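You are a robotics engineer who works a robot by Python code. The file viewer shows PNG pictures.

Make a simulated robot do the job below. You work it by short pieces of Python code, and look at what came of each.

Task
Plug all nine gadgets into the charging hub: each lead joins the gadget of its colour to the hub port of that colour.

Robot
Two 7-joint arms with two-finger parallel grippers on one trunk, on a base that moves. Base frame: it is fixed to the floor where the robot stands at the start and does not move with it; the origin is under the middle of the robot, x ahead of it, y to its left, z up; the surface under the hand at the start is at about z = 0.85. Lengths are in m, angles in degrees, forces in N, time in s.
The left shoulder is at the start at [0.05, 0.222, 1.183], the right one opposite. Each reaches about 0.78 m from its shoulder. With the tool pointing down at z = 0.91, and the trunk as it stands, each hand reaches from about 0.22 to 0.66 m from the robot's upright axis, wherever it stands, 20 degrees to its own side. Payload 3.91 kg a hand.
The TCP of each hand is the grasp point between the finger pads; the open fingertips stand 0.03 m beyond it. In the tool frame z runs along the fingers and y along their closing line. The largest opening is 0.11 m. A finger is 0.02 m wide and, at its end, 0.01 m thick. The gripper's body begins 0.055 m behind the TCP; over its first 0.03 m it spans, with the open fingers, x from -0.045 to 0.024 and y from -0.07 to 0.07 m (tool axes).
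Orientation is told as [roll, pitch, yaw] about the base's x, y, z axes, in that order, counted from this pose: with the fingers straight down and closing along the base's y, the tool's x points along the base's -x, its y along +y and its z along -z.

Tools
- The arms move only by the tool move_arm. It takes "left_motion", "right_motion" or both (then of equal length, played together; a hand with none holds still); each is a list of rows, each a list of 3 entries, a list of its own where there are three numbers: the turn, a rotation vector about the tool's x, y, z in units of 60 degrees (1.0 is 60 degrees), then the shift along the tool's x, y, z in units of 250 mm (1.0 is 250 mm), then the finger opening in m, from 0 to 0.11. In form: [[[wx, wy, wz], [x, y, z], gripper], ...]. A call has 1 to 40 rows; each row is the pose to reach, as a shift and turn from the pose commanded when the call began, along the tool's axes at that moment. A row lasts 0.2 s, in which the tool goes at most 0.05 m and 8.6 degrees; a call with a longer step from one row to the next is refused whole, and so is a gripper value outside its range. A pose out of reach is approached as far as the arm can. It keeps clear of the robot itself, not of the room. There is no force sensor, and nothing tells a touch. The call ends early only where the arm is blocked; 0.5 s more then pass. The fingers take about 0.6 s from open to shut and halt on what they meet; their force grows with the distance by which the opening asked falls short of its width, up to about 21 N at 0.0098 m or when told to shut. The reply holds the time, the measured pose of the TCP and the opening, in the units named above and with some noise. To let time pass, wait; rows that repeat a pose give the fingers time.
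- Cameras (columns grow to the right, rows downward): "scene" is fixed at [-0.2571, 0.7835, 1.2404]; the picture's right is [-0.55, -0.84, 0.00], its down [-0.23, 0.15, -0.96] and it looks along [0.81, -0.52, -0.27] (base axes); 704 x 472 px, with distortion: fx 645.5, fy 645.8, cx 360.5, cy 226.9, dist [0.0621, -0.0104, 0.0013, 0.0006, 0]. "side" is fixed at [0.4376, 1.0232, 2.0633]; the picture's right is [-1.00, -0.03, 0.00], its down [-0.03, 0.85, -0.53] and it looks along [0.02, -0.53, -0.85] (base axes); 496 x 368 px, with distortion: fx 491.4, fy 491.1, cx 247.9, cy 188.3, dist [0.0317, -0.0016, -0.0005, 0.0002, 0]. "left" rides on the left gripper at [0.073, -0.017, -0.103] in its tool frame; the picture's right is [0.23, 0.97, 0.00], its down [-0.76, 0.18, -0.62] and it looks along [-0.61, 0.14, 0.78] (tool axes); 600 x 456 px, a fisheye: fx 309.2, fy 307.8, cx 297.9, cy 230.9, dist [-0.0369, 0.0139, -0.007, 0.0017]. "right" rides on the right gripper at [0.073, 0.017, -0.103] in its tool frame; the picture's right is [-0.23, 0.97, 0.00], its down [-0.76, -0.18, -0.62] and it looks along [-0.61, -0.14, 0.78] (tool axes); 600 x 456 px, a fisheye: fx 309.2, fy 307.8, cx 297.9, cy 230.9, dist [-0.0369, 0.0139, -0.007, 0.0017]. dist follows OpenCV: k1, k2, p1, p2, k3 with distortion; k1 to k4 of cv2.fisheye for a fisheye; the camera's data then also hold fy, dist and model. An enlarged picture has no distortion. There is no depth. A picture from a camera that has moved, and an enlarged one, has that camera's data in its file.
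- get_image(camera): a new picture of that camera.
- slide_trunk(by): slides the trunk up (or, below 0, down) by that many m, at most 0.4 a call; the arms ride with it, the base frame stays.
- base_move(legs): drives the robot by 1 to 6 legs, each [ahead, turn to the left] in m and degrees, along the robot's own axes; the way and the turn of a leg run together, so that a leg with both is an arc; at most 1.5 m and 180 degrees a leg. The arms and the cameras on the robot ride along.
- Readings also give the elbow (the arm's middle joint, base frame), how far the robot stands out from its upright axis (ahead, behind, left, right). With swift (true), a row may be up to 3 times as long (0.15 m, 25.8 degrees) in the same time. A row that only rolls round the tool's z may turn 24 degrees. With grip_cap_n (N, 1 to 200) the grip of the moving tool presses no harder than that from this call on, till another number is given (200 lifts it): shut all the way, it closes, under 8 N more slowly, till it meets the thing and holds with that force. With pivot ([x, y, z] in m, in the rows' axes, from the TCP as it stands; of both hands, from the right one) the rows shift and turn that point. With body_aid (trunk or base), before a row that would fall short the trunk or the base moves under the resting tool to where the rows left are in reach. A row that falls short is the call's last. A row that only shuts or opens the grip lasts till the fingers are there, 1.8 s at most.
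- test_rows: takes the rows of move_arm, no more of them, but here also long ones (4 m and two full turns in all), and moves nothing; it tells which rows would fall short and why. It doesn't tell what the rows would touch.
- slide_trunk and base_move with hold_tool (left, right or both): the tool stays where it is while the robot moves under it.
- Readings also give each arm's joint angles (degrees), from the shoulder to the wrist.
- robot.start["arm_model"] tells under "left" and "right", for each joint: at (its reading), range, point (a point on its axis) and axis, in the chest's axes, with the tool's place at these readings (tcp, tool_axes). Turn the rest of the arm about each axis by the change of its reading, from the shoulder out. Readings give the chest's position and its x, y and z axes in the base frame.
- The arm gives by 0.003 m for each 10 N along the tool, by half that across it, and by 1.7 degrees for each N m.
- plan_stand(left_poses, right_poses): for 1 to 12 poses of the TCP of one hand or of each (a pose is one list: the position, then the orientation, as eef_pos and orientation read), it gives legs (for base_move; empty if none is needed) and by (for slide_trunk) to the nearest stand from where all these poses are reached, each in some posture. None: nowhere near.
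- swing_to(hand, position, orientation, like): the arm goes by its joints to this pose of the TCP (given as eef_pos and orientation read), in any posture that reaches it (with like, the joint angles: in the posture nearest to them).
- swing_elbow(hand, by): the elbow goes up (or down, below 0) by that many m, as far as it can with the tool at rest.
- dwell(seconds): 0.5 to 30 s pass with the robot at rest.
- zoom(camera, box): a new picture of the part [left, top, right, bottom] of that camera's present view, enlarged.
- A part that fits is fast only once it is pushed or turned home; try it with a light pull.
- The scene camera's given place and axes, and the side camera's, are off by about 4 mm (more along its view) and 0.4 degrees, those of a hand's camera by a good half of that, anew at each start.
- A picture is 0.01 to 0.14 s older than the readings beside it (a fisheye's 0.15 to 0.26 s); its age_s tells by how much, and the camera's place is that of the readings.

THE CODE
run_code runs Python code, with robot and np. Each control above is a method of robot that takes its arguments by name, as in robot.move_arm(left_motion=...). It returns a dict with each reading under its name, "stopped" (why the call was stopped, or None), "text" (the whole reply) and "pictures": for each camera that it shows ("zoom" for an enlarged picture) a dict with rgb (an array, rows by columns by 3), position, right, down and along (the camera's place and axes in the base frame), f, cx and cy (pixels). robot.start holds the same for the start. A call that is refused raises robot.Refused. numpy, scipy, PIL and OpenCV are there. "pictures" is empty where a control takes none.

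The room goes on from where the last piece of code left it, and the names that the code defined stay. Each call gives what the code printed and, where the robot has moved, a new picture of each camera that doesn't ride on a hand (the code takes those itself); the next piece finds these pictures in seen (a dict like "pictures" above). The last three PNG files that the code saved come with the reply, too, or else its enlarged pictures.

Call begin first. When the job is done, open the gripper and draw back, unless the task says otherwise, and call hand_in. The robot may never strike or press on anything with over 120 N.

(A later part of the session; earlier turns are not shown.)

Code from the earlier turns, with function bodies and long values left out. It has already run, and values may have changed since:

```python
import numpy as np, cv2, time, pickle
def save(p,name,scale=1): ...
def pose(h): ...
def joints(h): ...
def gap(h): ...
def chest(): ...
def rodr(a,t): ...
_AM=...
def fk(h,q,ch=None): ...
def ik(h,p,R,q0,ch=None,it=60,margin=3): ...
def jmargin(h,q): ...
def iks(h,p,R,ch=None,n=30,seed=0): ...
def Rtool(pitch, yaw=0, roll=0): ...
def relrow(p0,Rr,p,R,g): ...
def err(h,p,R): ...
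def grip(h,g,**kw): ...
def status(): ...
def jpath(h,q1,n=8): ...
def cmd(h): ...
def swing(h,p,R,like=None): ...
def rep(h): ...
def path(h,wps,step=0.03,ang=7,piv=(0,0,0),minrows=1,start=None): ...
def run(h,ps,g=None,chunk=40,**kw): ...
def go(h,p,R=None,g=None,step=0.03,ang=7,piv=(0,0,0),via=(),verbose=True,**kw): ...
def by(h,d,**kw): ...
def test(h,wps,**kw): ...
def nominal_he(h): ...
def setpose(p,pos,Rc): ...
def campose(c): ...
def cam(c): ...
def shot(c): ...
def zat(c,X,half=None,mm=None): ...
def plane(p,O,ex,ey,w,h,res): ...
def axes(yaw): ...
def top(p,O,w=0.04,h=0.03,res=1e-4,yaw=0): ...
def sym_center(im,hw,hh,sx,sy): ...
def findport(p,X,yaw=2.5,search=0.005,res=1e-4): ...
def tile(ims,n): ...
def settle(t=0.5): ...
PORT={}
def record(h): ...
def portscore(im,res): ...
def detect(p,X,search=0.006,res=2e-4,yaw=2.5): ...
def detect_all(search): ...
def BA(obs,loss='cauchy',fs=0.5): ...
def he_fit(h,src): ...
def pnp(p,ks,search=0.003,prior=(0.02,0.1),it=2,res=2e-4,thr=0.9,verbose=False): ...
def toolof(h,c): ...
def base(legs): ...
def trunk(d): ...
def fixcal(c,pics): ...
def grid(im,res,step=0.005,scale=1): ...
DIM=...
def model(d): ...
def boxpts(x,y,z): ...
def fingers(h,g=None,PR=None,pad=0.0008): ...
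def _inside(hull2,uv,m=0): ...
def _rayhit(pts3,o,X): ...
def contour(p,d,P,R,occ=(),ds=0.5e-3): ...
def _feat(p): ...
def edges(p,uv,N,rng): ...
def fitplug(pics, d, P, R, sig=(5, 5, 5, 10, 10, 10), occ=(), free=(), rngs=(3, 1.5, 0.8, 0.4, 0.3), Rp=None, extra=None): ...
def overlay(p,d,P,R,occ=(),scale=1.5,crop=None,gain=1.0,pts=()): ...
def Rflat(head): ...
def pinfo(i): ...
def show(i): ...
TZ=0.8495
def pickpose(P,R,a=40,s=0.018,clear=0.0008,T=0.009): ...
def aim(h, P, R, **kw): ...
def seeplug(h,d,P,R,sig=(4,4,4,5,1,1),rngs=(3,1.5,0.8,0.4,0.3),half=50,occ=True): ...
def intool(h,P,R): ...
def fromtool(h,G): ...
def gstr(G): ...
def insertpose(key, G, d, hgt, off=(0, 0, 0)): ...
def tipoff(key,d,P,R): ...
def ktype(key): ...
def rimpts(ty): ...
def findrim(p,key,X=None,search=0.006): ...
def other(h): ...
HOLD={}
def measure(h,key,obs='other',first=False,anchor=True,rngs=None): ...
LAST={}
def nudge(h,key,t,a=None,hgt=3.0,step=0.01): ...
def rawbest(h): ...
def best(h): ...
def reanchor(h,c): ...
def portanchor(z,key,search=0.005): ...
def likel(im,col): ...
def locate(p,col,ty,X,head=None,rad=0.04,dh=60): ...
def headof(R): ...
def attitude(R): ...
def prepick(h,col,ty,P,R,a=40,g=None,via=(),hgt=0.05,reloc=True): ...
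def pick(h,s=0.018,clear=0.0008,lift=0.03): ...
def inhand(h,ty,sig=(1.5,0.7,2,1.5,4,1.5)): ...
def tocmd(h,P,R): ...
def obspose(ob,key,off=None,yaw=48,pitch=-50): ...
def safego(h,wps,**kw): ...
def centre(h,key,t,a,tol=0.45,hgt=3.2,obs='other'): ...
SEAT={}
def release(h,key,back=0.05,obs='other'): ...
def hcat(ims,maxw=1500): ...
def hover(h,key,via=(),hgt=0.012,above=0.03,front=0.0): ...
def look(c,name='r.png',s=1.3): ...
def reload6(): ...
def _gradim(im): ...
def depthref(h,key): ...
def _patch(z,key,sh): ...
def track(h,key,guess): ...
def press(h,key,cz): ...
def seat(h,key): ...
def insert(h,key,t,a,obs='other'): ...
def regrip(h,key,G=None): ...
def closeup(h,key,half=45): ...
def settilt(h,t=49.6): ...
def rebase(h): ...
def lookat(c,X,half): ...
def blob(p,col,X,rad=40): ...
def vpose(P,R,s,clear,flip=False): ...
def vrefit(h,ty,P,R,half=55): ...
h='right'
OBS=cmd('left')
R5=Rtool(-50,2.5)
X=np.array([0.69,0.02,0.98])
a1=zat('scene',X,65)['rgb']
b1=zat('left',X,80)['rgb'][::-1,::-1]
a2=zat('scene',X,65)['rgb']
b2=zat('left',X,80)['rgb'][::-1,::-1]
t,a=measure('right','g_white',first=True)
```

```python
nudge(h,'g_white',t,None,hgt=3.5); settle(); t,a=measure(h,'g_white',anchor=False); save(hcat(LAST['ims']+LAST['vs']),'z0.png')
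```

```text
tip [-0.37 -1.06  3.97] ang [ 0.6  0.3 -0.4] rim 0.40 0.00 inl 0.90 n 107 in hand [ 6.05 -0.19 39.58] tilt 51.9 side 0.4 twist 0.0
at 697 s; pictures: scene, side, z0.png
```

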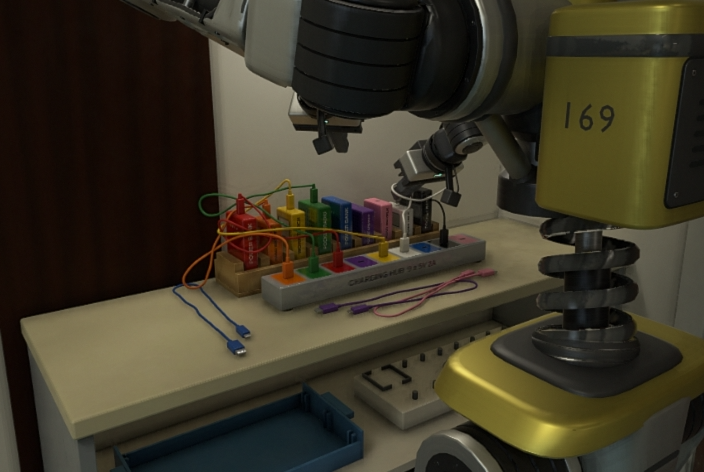

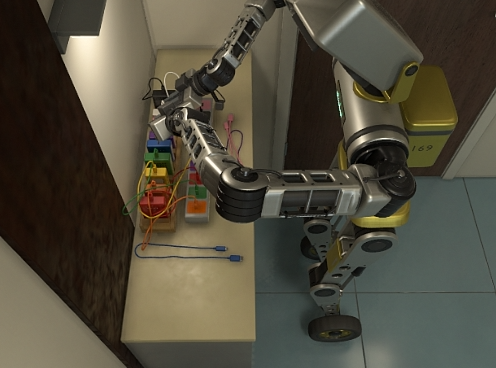

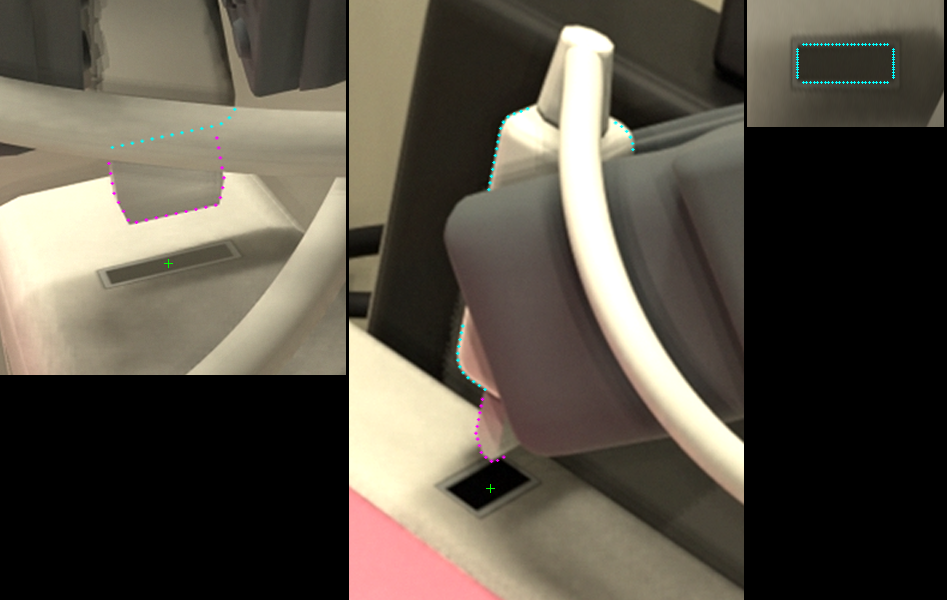

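```python
ok=insert(h,'g_white',t,a); print(ok)
```

```text
tip [-0.75  0.38  3.3 ] ang [-0.6 -0.3  0.3] rim 0.36 0.59 inl 0.97 n 117 in hand [ 6.11 -0.11 39.62] tilt 51.5 side -0.2 twist -0.2
tip [-0.44 -1.15  3.31] ang [-0.6 -0.4  0.2] rim 0.39 0.64 inl 0.96 n 115 in hand [ 6.11 -0.13 39.62] tilt 51.4 side -0.1 twist -0.1
tip [ 0.07 -0.11  3.47] ang [-0.6 -0.3  0.3] rim 0.35 0.67 inl 0.98 n 127 in hand [ 6.1  -0.13 39.62] tilt 51.5 side -0.1 twist -0.1
   cz -3.5 tip 1.70 shoulder 8.20 lag 5.2 (read 2.5) dy 1.6 ncc 0.40 slip -0.00
NOT GOING IN
False
at 701 s; pictures: scene, side, z0.png, z1.png
```

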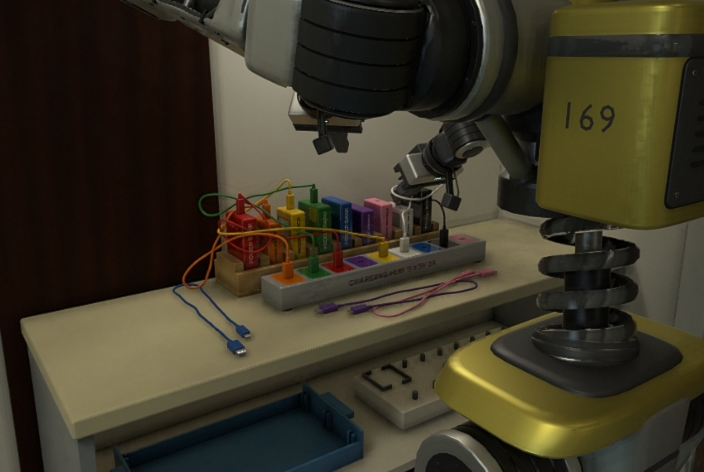

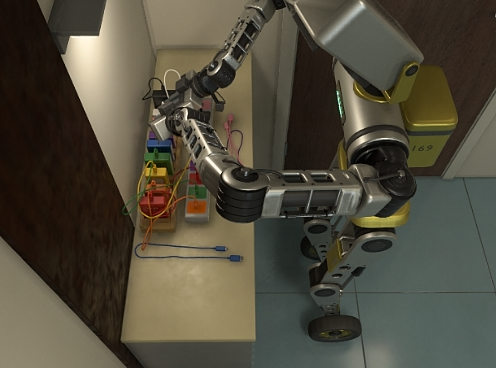

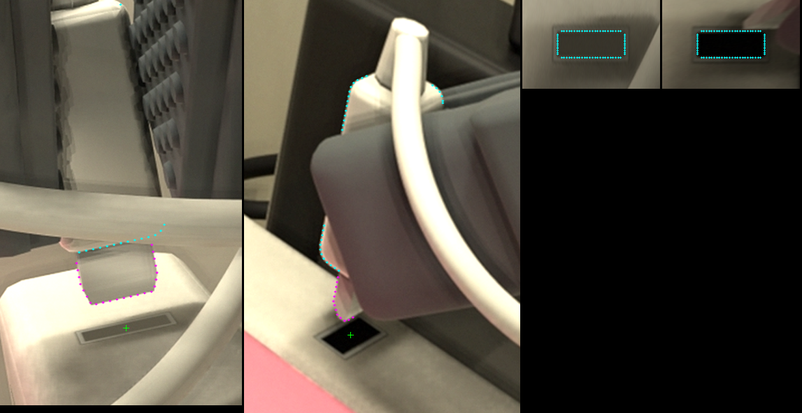

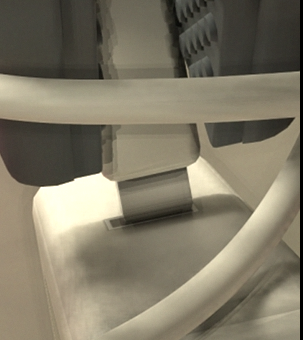

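```python
def manual(h,key,czs):
    ims=[]
    for cz in czs:
        tz,s,slip=press(h,key,cz); lag=err(h,*cmd(h))[0][2]-SEAT['read0']
        zb=zat(other(h),PORT[key]+[0,0,0.006],22); b=cv2.resize(np.clip(zb['rgb'][::-1,::-1]*1.6,0,255).astype(np.uint8),(300,300),interpolation=cv2.INTER_AREA)
        ims.append(tile([SEAT['ims'][-1],b],1))
        if lag>8.5 or abs(slip)>1.5: print('stop'); break
    save(hcat(ims),'z1.png')
manual(h,'g_white',[-5.5,-7.5])
```

```text
cz -5.5 tip 0.95 shoulder 7.45 lag 6.4 (read 4.6) dy 1.6 ncc 0.39 slip -0.06
   cz -7.5 tip -0.05 shoulder 6.45 lag 7.4 (read 4.8) dy 1.6 ncc 0.31 slip -0.02
at 703 s; pictures: scene, side, z1.png
```

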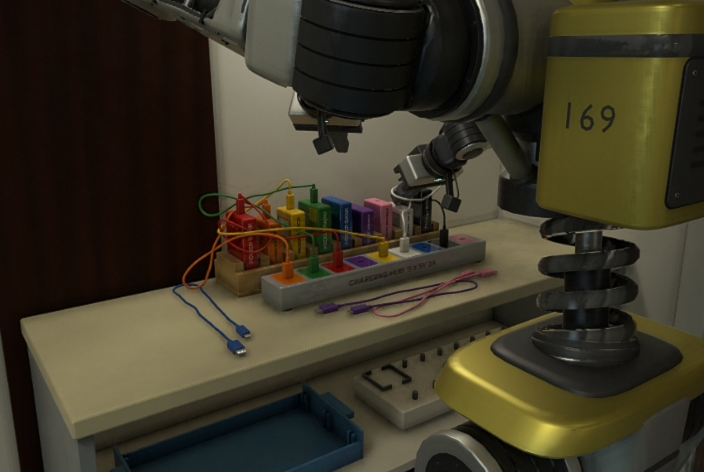

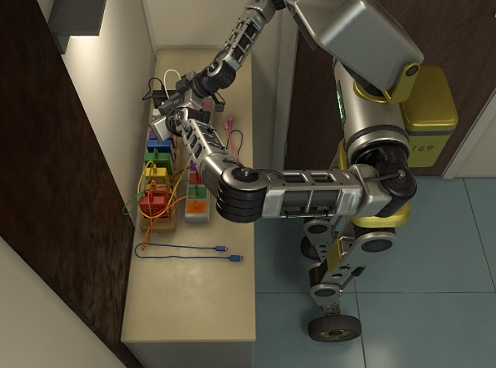

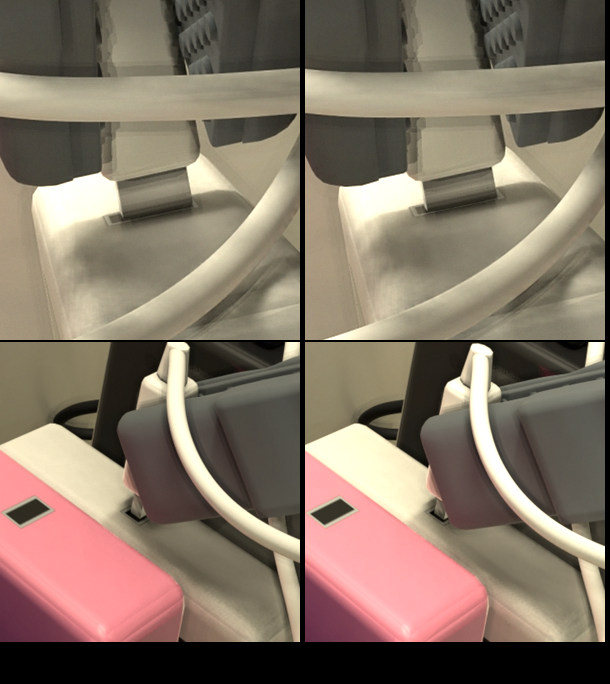

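```python
manual(h,'g_white',[-9.5,-11.2,-12.8,-14.0])
```

```text
cz -9.5 tip -0.80 shoulder 5.70 lag 8.7 (read 6.7) dy 1.4 ncc 0.24 slip -0.03
   cz -11.2 tip -5.55 shoulder 0.95 lag 5.6 (read 4.8) dy -0.8 ncc 0.24 slip 0.03
   cz -12.8 tip -6.20 shoulder 0.30 lag 6.6 (read 6.0) dy -0.2 ncc 0.25 slip 0.61
   cz -14.0 tip -6.35 shoulder 0.15 lag 7.6 (read 7.7) dy -0.0 ncc 0.26 slip 0.03
at 707 s; pictures: scene, side, z1.png
```

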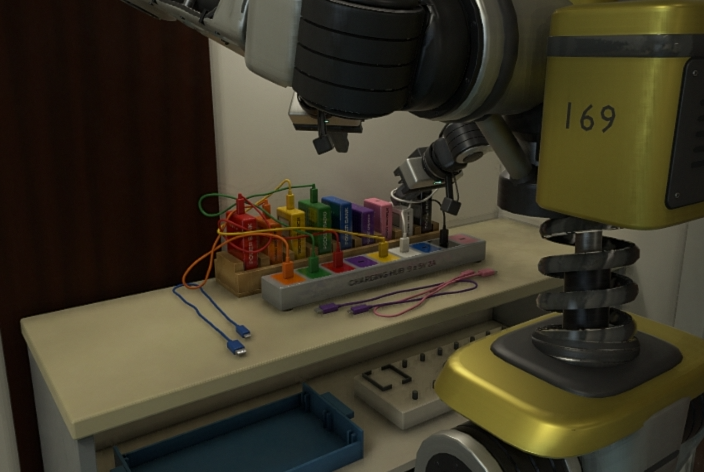

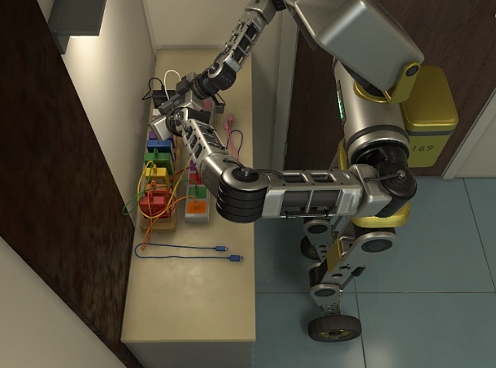

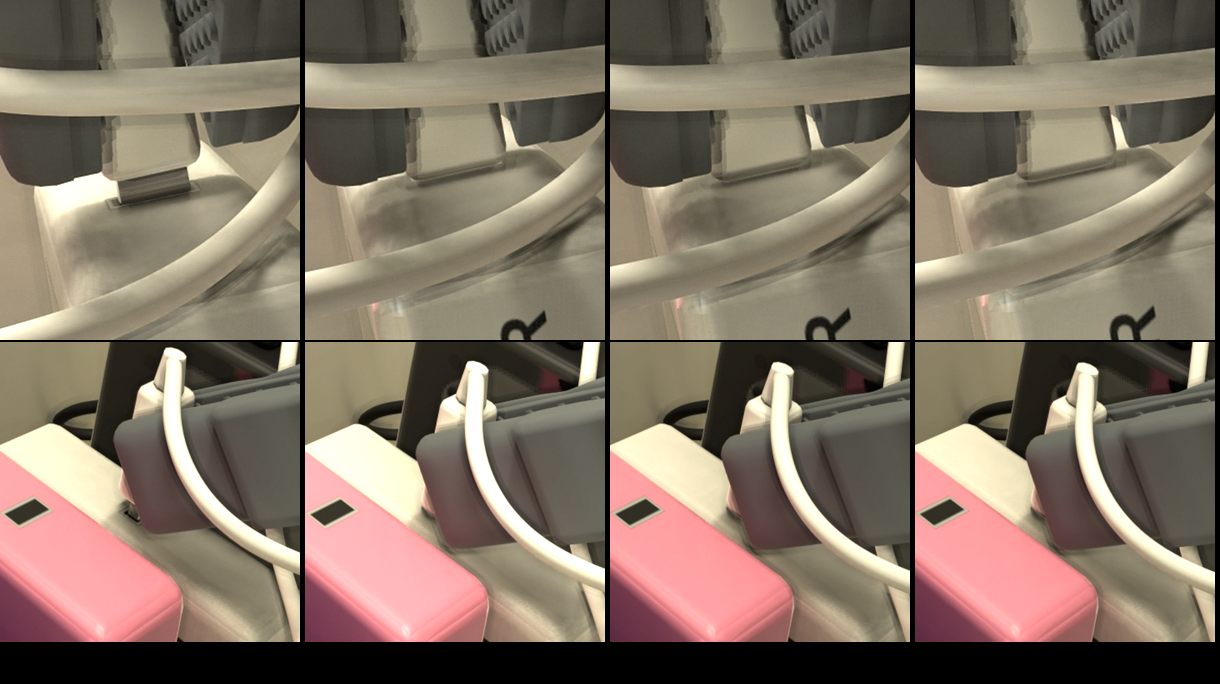

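```python
src='''
def release(h,key,back=0.05,obs='other',extra=0.012):
    d=DIM[ktype(key)]
    by(h,(0,0,(SEAT['z0']-d['l']-1.0)*1e-3-cmd(h)[0][2]),step=0.002,verbose=False)
    grip(h,d['W']*1e-3+extra); by(h,-back*cmd(h)[1][:,2],step=0.01,verbose=False); settle(); ob=other(h) if obs=='other' else obs
    zs=[zat(h,PORT[key]+[0,0,0.008],36),zat(ob,PORT[key]+[0,0,0.008],26 if ob in('left','right') else 50)]
    return tile([np.clip(q['rgb'][::-1,::-1]*1.5,0,255).astype(np.uint8) for q in zs],2)
'''
open('lib12.py','a').write(src); exec(src)
save(release(h,'g_white',extra=0.007,back=0.06),'z2.png',0.8); save(shot('right')['rgb'][::-1,::-1],'r.png',1.5)
```

```text
at 711 s; pictures: scene, side, z2.png, r.png
```

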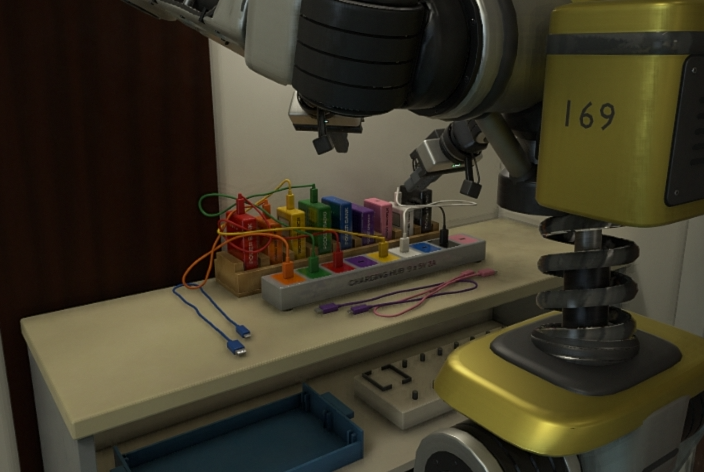

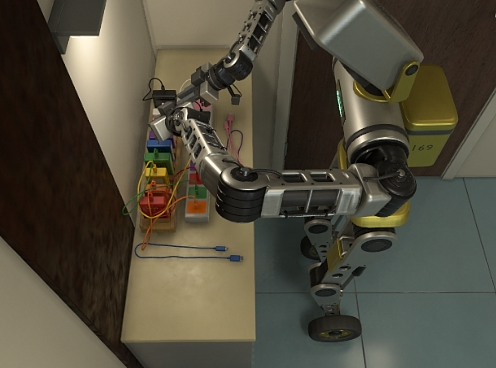

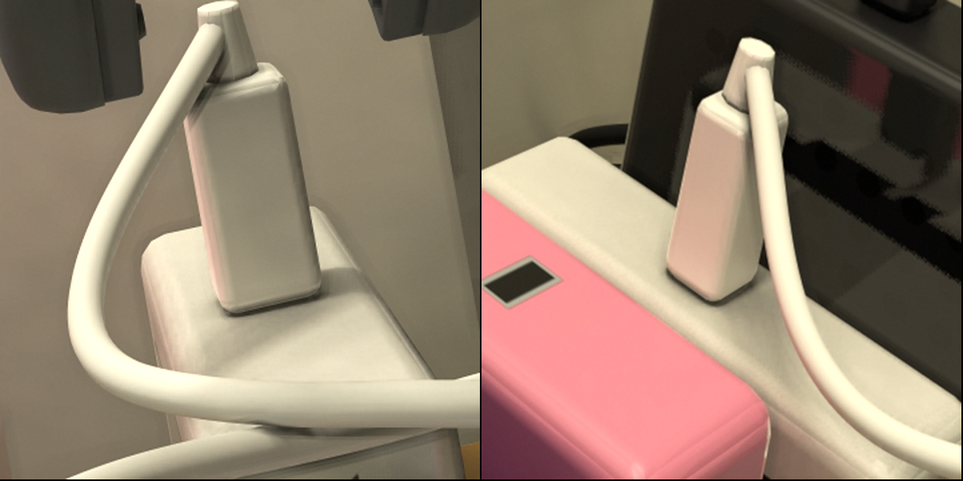

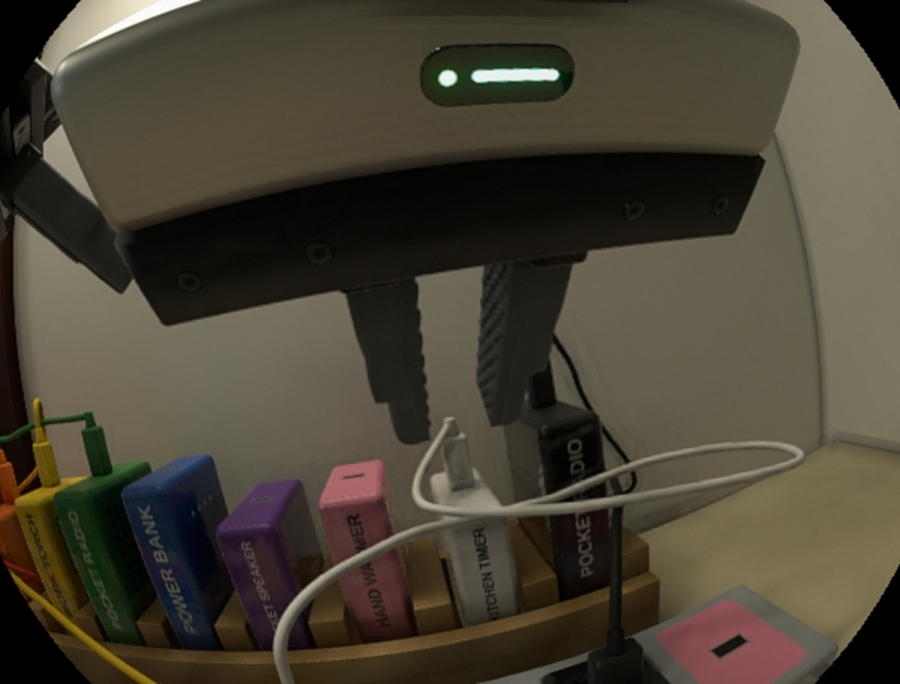

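```python
go('left',np.array([0.58,0.42,1.12]),Rtool(-30,-20),via=[(OBS[0]+[-0.05,0.08,0.04],OBS[1])],g=0.04)
safego(h,[(cmd(h)[0]+[-0.04,0,0.04],Rtool(-40,2)),(np.array([0.54,0.09,1.05]),Rtool(-10,0)),(np.array([0.53,0.14,1.0]),Rtool(15,0))],g=0.08); settle()
p=shot('right'); save(p['rgb'][::-1,::-1],'r.png',1.5)
z=zat('right',(0.52,0.17,TZ),225); save(top(z,(0.53,0.17,TZ+0.003),0.42,0.18,3e-4),'top.png')
save(zat('scene',(0.62,0.05,0.92),110),'z0.png',1.3)
```

```text
left cmd [0.58 0.42 1.12] [ -0. -30. -20.] err [-3.1 -0.8  0.5] [-0.3  -0.32 -0.2 ] gap 0.0397 q [ 127.4   41.9 -122.   123.3   83.4  -53.2   59.9] elb [0.36 0.7  1.37]
right cmd [0.53 0.14 1.  ] [ 0. 15.  0.] err [ 0.5 -0.6  5.8] [-0.1   0.5   0.03] gap 0.0798 q [ 85.9  42.6 -94.4 105.4  99.5 -90.2  65.8] elb [ 0.45 -0.12  1.22]
at 716 s; pictures: scene, side, r.png, top.png, z0.png
```

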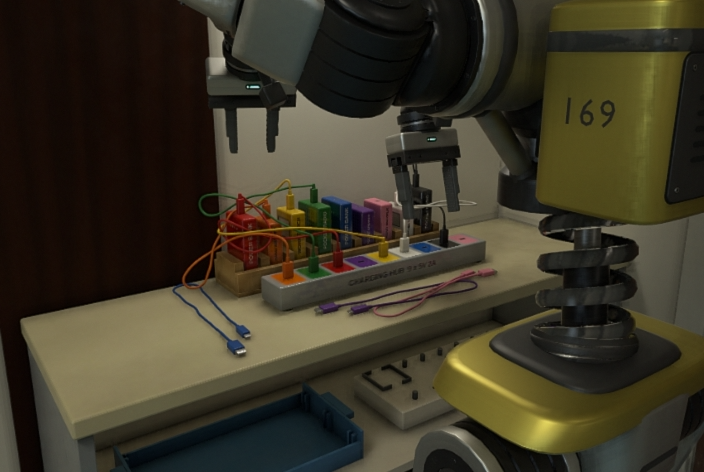

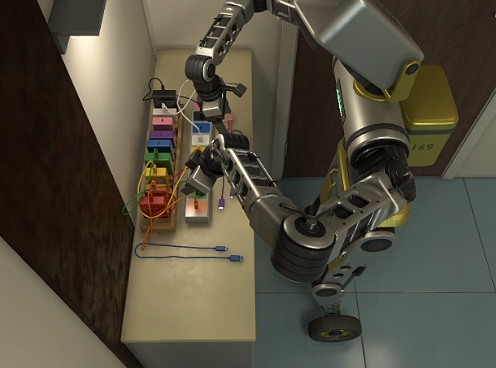

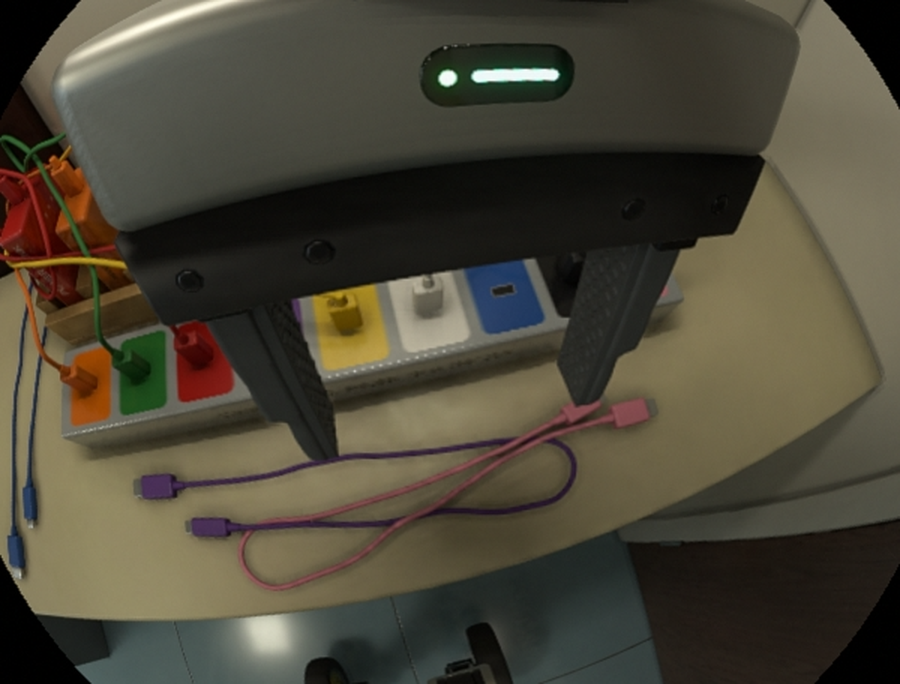

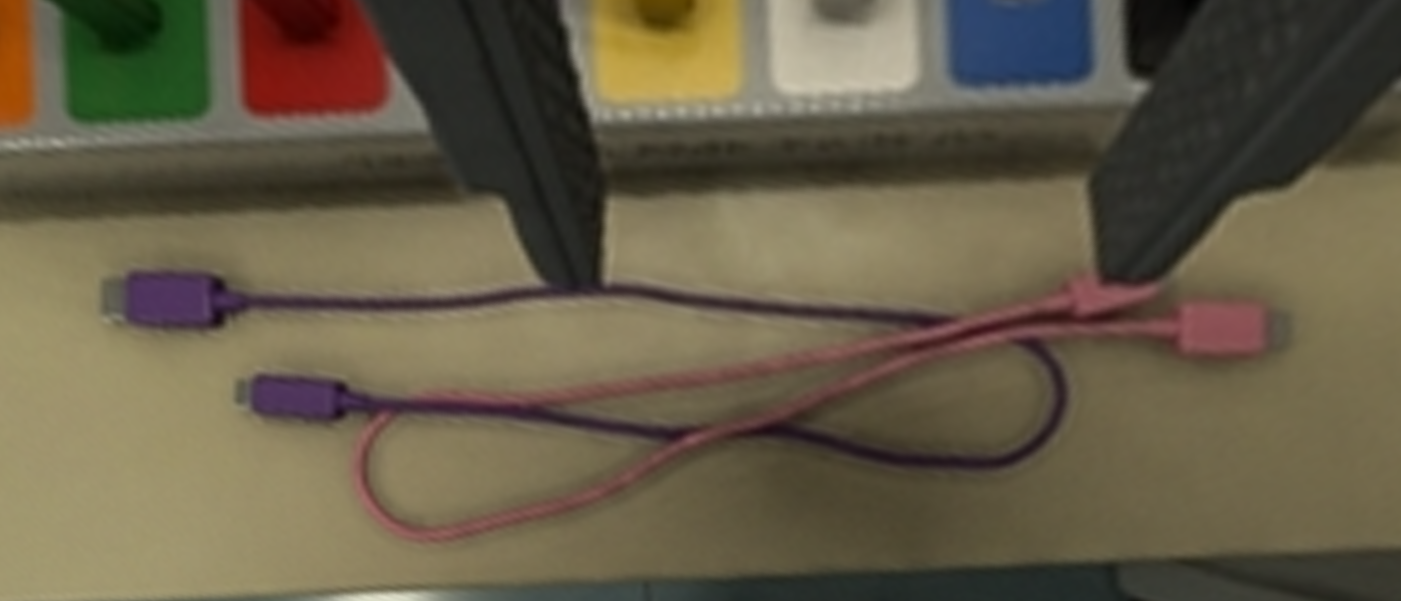

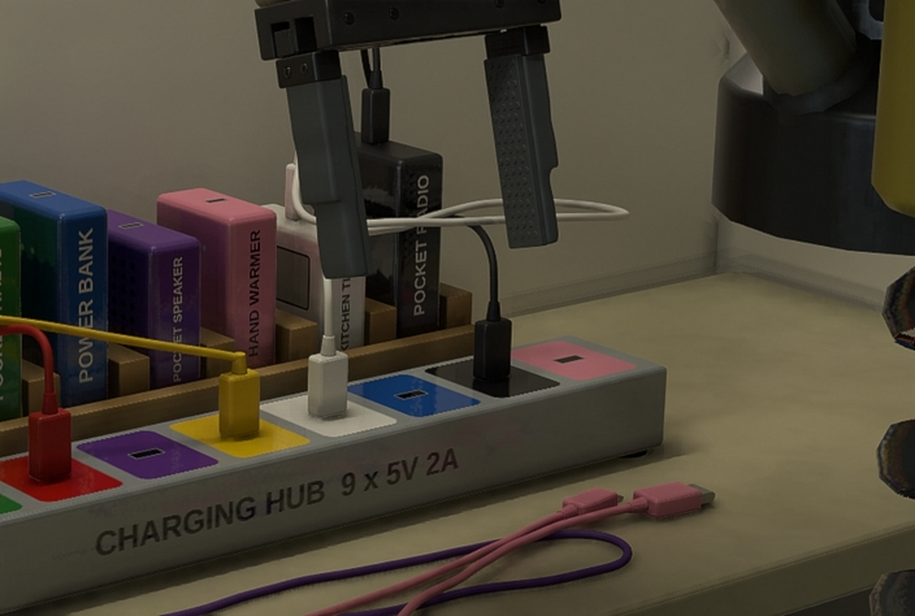

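```python
def chk(h,P,R,name=''):
    q,e=ik(h,P,R,joints(h),it=200); s=iks(h,P,R,n=12)
    print(name,h,'near',np.round(q),'e %.4f m %.0f'%(e,jmargin(h,q)),'| best',(np.round(s[0]),round(jmargin(h,s[0]))) if s else None)
print(_AM['left']['rng'].T,_AM['right']['rng'].T)
for nm,P,hd in (('pinkA',(0.5216,0.0,0.854),-90),('pinkS',(0.536,0.035,0.854),-72),('purA',(0.53,0.34,0.854),90),('purS',(0.485,0.25,0.854),90)):
    Pt,Rt=pickpose(np.array(P),Rflat(hd),40)
    for hh in('left','right'): chk(hh,Pt,Rt,nm)
for key in('h_pink','h_blue','h_purple','g_pink','g_blue','g_purple'):
    Pt,Rt=insertpose(key,HOLD['right'],DIM[ktype(key)],-0.012)
    for hh in('left','right'): chk(hh,Pt,Rt,key)
```

```text
[[ -66.  -23. -147.    2. -164. -115. -172.]
 [ 170.  147.  147.  144.  164.  115.  172.]] [[ -66.  -23. -147.    2. -164. -115. -172.]
 [ 170.  147.  147.  144.  164.  115.  172.]]
pinkA left near [  71.  -19. -113.   57.   99.  -29.  156.] e 0.0001 m 4 | best (array([  38.,  -20.,  -62.,   57., -132.,   59.,  -37.]), 3)
pinkA right near [  79.   35. -120.  104.   64.  -98.   -8.] e 0.0001 m 17 | best (array([   4.,  -13.,   -4.,  104.,  -56., -106., -100.]), 9)
pinkS left near [ 32. -13. -62.  73.  30. -59. 167.] e 0.0000 m 5 | best (array([  71.,  -11., -112.,   73.,   57.,  -30., -152.]), 12)
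pinkS right near [  81.   30. -124.  109.   57.  -96.  -14.] e 0.0000 m 19 | best (array([  -1.,  -10.,  -13.,  109.,  -52., -101., -107.]), 13)
purA left near [  86.  -20. -134.   65.   99.  -89.  -10.] e 0.0000 m 3 | best None
purA right near [ 64.  33. -99. 100.  79. -34. 156.] e 0.0000 m 16 | best (array([  14.,    8.,  -29.,  100., -133.,   83.,  -52.]), 31)
purS left near [  65.  -20. -107.   60.   69. -112.   -5.] e 0.0466 m 3 | best None
purS right near [  61.   51. -100.  114.   79.  -32.  150.] e 0.0000 m 22 | best (array([   3.,   23.,  -22.,  114., -124.,   83.,  -54.]), 30)
h_pink left near [  60.  -20. -106.   68.   17.  -84.  101.] e 0.1526 m 3 | best None
h_pink right near [  62.   75. -106.  123.   -7.  -48.   99.] e 0.0000 m 21 | best (array([ 17.,  73., -55., 123.,  -2., -47.,  82.]), 21)
h_blue left near [ 41. -20. -81.  64. -15. -90.  83.] e 0.0792 m 3 | best None
h_blue right near [  64.   59. -109.  126.   -4.  -67.  102.] e 0.0000 m 18 | best (array([ 18.,  55., -55., 126.,  -4., -65.,  73.]), 18)
h_purple left near [  85.  -11. -127.   94.   33.  -82.  128.] e 0.0000 m 12 | best (array([  68.,   -2., -110.,   94.,   16.,  -90.,  110.]), 21)
h_purple right near [  71.   28. -114.  118.    7.  -85.  111.] e 0.0001 m 26 | best (array([ 19.,  25., -59., 118., -16., -81.,  64.]), 26)
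g_pink left near [  76.  -20. -103.   56.   31.  -75.   94.] e 0.0470 m 3 | best None
g_pink right near [  77.   49. -102.  112.   19.  -62.   90.] e 0.0001 m 32 | best (array([ 34.,  41., -48., 112.,  11., -71.,  55.]), 32)
g_blue left near [  97.  -12. -123.   79.   47.  -66.  112.] e 0.0002 m 11 | best (array([ 39., -14., -52.,  79., -19., -82.,  53.]), 9)
g_blue right near [  82.   33. -105.  108.   23.  -72.   96.] e 0.0001 m 36 | best (array([ 29.,  16., -40., 108.,  -3., -82.,  43.]), 33)
g_purple left near [  90.  -20. -122.   65.   47.  -66.  108.] e 0.0000 m 3 | best (array([  75.,  -14., -102.,   65., -153.,   75.,  -85.]), 9)
g_purple right near [  78.   41. -104.  110.   19.  -67.   94.] e 0.0002 m 34 | best (array([ 34.,  31., -49., 110.,   5., -75.,  55.]), 34)
at 716 s; pictures: none, as the robot has not moved
```

```python
h='right'; go('left',np.array([0.52,0.52,1.12]),Rtool(-10,0))
z=zat(h,(0.501,0.29,TZ),60); P,R=locate(z,'purple','C',(0.501,0.29),86,0.02)
Pt,Rt=vpose(P,R,0.012,0.002,flip=True); Pc,Rc=tocmd(h,Pt+[0,0,0.035],Rt)
safego(h,[(np.array([0.50,0.22,1.01]),Rtool(0,45)),(Pc+[0,0,0.06],Rc),(Pc,Rc)],g=0.035,ang=8); settle()
z=zat(h,P-0.01*R[:,2],80); P,R=locate(z,'purple','C',P-0.013*R[:,2],headof(R),0.015,24)
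P,R,i,ov=vrefit(h,'C',P,R); save(ov,'z0.png'); save(shot('right')['rgb'][::-1,::-1],'r.png',1.5)
```

```text
left cmd [0.52 0.52 1.12] [ -0. -10.  -0.] err [0.2 2.2 1. ] [-0.4  -0.3  -0.67] gap 0.0397 q [ 132.6   55.7 -124.4  122.9  102.1  -74.1   56.4] elb [0.31 0.75 1.35]
located purple C [0.5019 0.3025 0.854 ] head 86 score 0.90
right cmd [0.5022 0.2899 0.9138] [-0.1  0.1 85.8] err [-0.1   0.92  1.57] [-0.07  0.53 -0.38] gap 0.0349 q [  79.2   16.  -103.2  102.3   76.5  -76.9    6.8] elb [0.49 0.01 1.18]
located purple C [0.5039 0.302  0.854 ] head 86.0 score 0.80
[0.5041 0.3026 0.8525] head 85.7 rise -1.1 roll -0.0 x [-1.53  0.19  0.6  -0.31 -1.05  0.03] sd [0.58 0.08 0.31 0.2  0.81 0.85] n 172 inl 0.98 med 0.023
at 722 s; pictures: scene, side, z0.png, r.png
```

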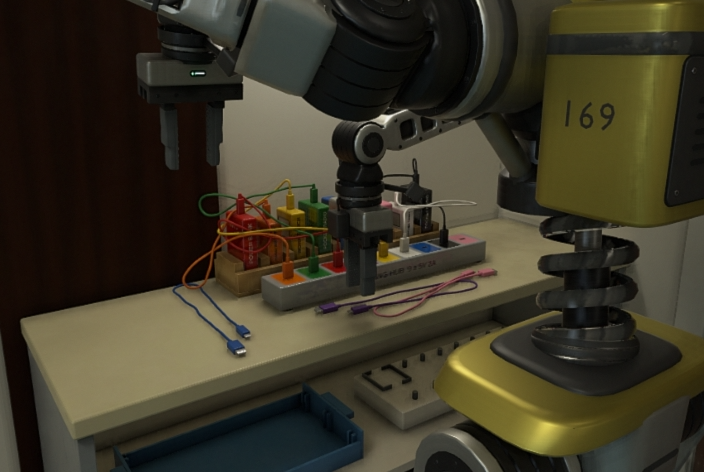

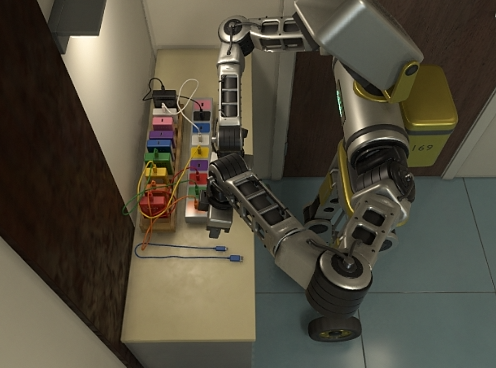

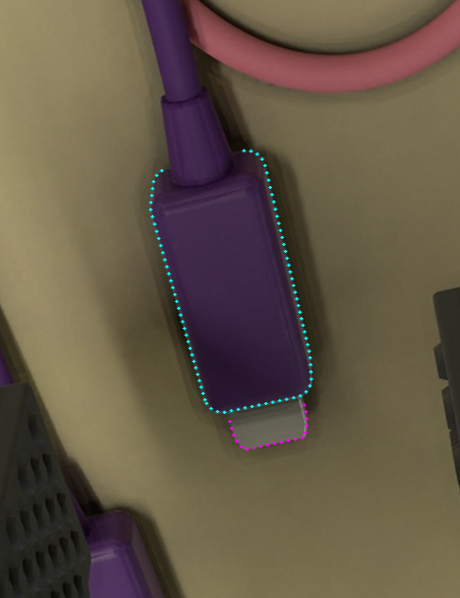

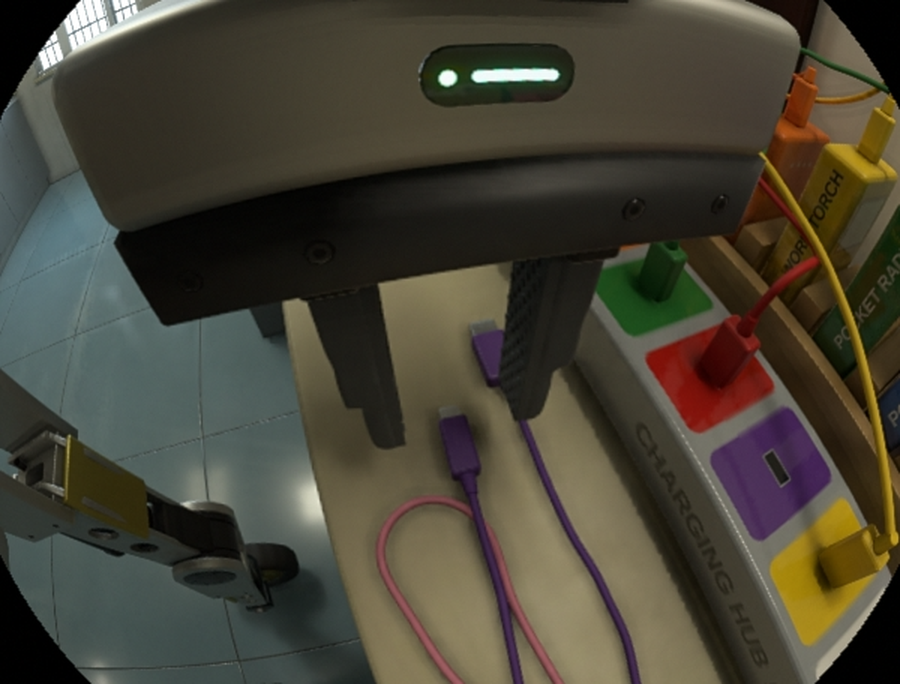

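```python
Pt,Rt=vpose(P,R,0.012,0.0042,flip=True); aim(h,Pt+[0,0,0.007],Rt,g=0.02,step=0.012); settle()
P,R,i,ov=vrefit(h,'C',P,R); Pt,Rt=vpose(P,R,0.012,0.0042,flip=True); aim(h,Pt,Rt,step=0.004); print(grip(h,0.0))
P0,R0_=cmd(h); by(h,(0,0,0.01),step=0.005,verbose=False)
go(h,P0+[-0.021,-0.05,0.01],Rtool(0,90),step=0.008); settle()
save(shot('right')['rgb'][::-1,::-1],'r.png',1.5); save(zat('scene',(0.5,0.22,0.86),60),'z0.png',1.3)
```

```text
right cmd [0.5046 0.2906 0.8876] [-0.  -0.1 85.8] err [ 0.69 -1.38  3.44] [-0.45  0.36 -0.4 ] gap 0.0197 q [  76.6   15.4 -104.7   99.4   74.   -74.8    5.7] elb [0.49 0.01 1.16]
[0.5036 0.3034 0.8525] head 85.8 rise -1.5 roll -0.4 x [ 0.03 -0.59  0.82  0.13 -0.48  0.35] sd [0.5  0.08 0.32 0.21 0.75 0.9 ] n 150 inl 0.96 med 0.018
right cmd [0.5036 0.2917 0.8801] [ 0.2 -0.1 85.9] err [ 0.32 -0.2   1.66] [-0.17  0.61 -0.47] gap 0.0197 q [  75.5   15.1 -105.    98.4   73.6  -74.     5.2] elb [0.49 0.01 1.16]
0.0108
right cmd [0.4826 0.2417 0.8901] [ 0.  0. 90.] err [0.72 0.9  4.26] [-0.1  0.9 -0.4] gap 0.0108 q [  78.    24.7 -107.4  110.5   72.2  -73.5    3.6] elb [ 0.48 -0.03  1.17]
at 727 s; pictures: scene, side, r.png, z0.png
```

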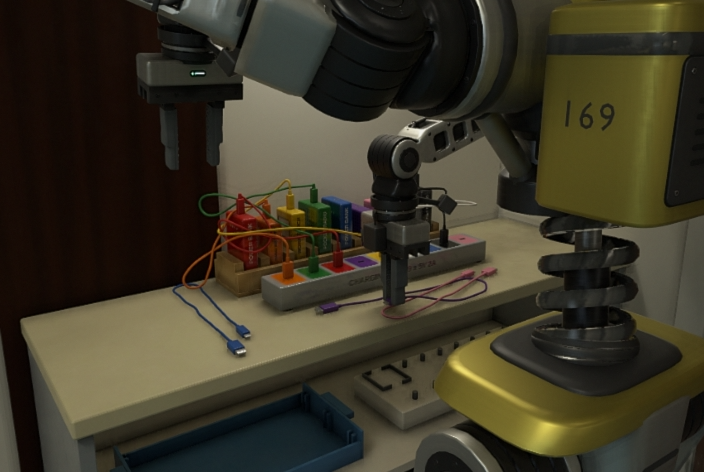

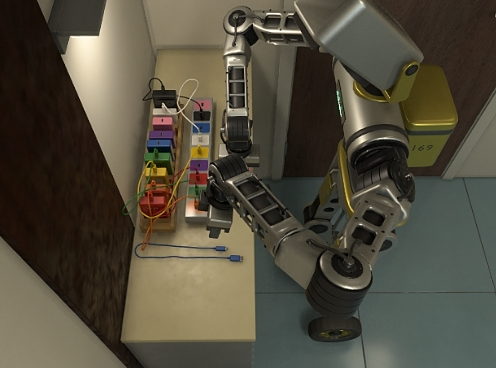

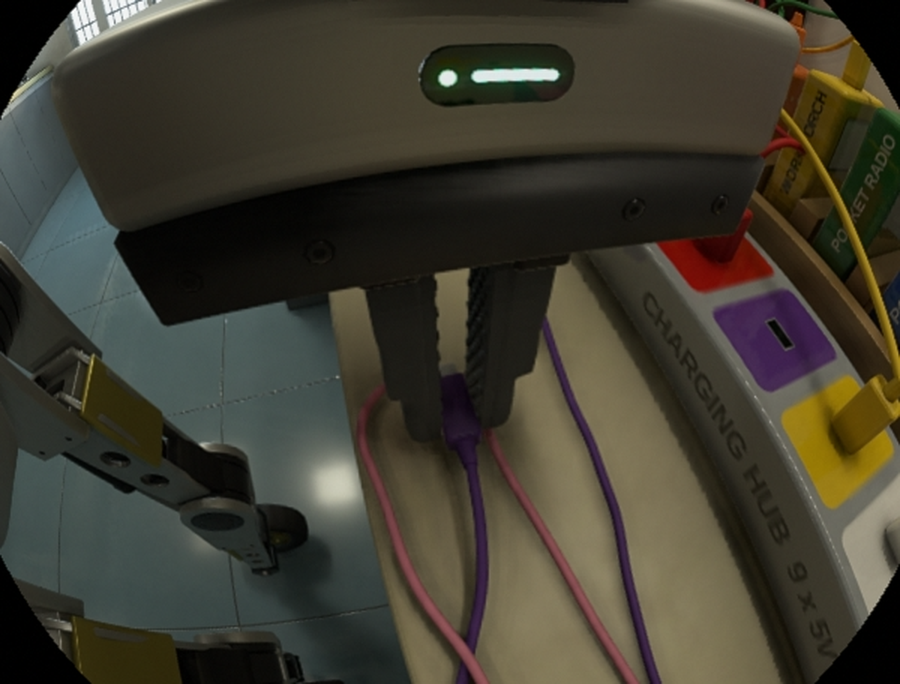

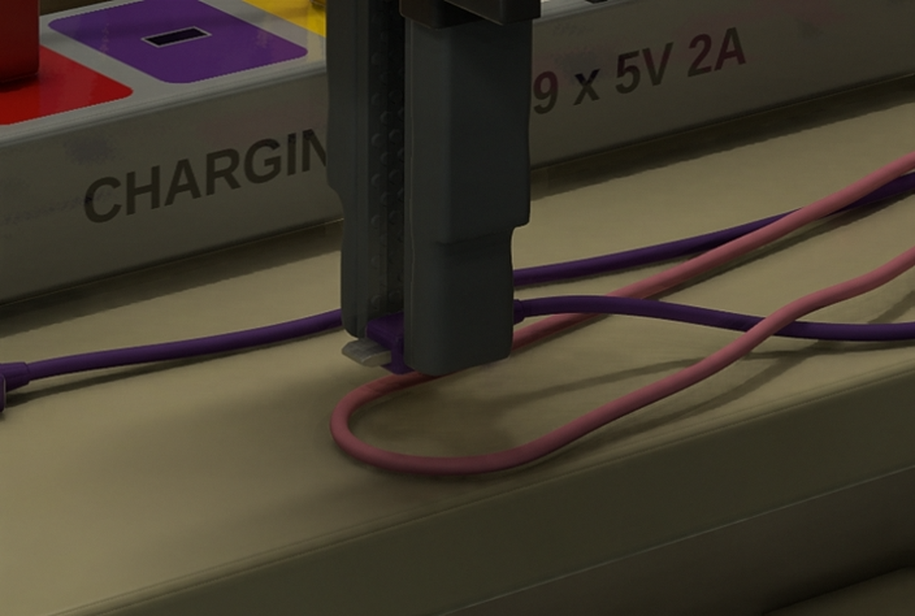

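```python
z=zat(h,(0.48,0.22,TZ),110); sc=zat('scene',(0.48,0.22,0.86),60)
def gridtop(p,O,w,hh,res,step=0.02):
    im=top(p,O,w,hh,res).copy(); H,W=im.shape[:2]
    for y in np.arange(np.ceil((O[1]-w/2)/step)*step,O[1]+w/2,step):
        u=int(round(W//2-(y-O[1])/res)); cv2.line(im,(u,0),(u,8),(255,255,0),1); cv2.putText(im,'%.2f'%y,(u+2,20),0,0.4,(255,255,0),1)
        for x in np.arange(np.ceil((O[0]-hh/2)/step)*step,O[0]+hh/2,step):
            v=int(round(H//2-(x-O[0])/res)); cv2.drawMarker(im,(u,v),(255,255,0),cv2.MARKER_CROSS,5,1)
    for x in np.arange(np.ceil((O[0]-hh/2)/step)*step,O[0]+hh/2,step):
        v=int(round(H//2-(x-O[0])/res)); cv2.putText(im,'%.2f'%x,(2,v+4),0,0.4,(255,255,0),1)
    return im
O=(0.485,0.22,TZ+0.002); save(tile([gridtop(z,O,0.16,0.10,2e-4),gridtop(sc,O,0.16,0.10,2e-4)],1),'top.png'); print(best(h)[0])
```

```text
[0.482  0.2423 0.8924]
at 727 s; pictures: top.png
```

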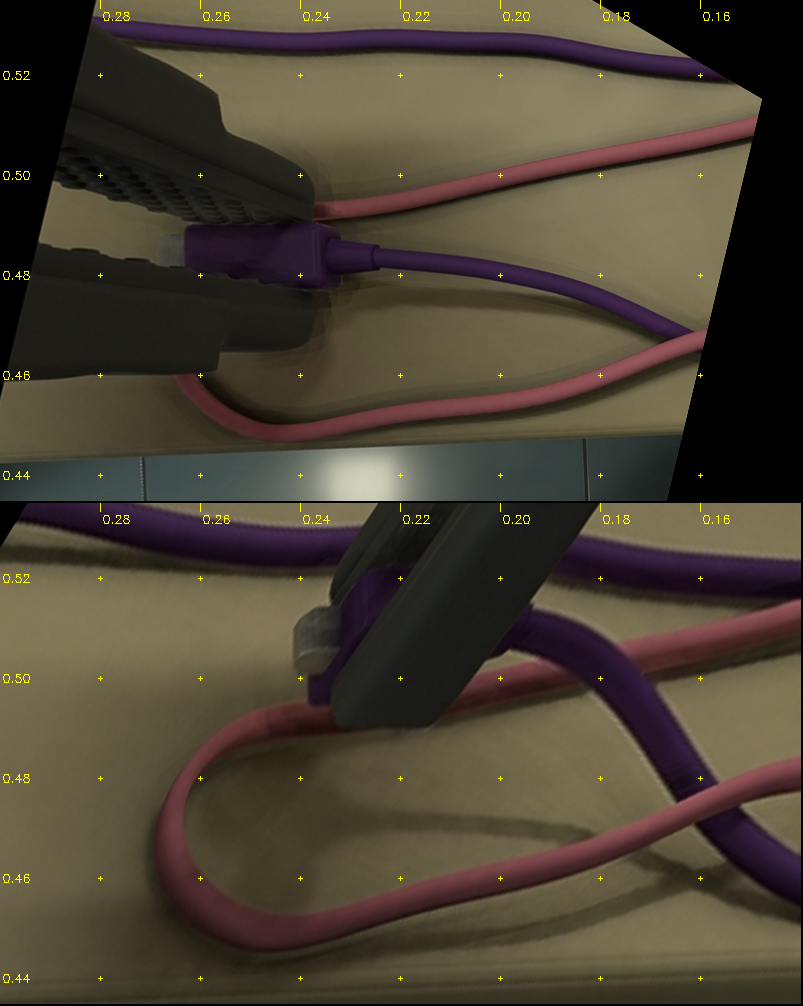

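```python
by(h,(-0.003,-0.008,-0.003),step=0.004,verbose=False); by(h,(0,0,-0.0075),step=0.003); settle(); grip(h,0.02); by(h,(0,0,0.06),step=0.015); 
safego(h,[(np.array([0.51,0.17,0.99]),Rtool(0,45)),(np.array([0.53,0.14,1.0]),Rtool(15,0))],g=0.11,ang=8); settle()
z=zat('right',(0.52,0.17,TZ),225); save(gridtop(z,(0.51,0.17,TZ+0.003),0.42,0.16,3e-4),'top.png')
save(zat('scene',(0.49,0.15,0.86),95),'z0.png',1.6)
```

```text
right cmd [0.4796 0.2337 0.8796] [ 0.  0. 90.] err [-0.88  1.1   3.76] [-0.2  0.8 -0.4] gap 0.0108 q [  76.8   25.5 -108.3  110.8   70.4  -72.6    3.8] elb [ 0.48 -0.04  1.17]
right cmd [0.4796 0.2337 0.9396] [ 0.  0. 90.] err [1.52 0.1  2.96] [ 0.   0.8 -0.4] gap 0.0203 q [  82.6   27.7 -103.2  116.    77.4  -78.1    3.9] elb [ 0.48 -0.05  1.19]
right cmd [0.53 0.14 1.  ] [ 0. 15.  0.] err [1.4 1.1 2.8] [-0.29  0.7  -0.42] gap 0.1103 q [ 87.   42.  -95.7 104.9 100.1 -89.8  65.9] elb [ 0.45 -0.11  1.22]
at 736 s; pictures: scene, side, top.png, z0.png
```

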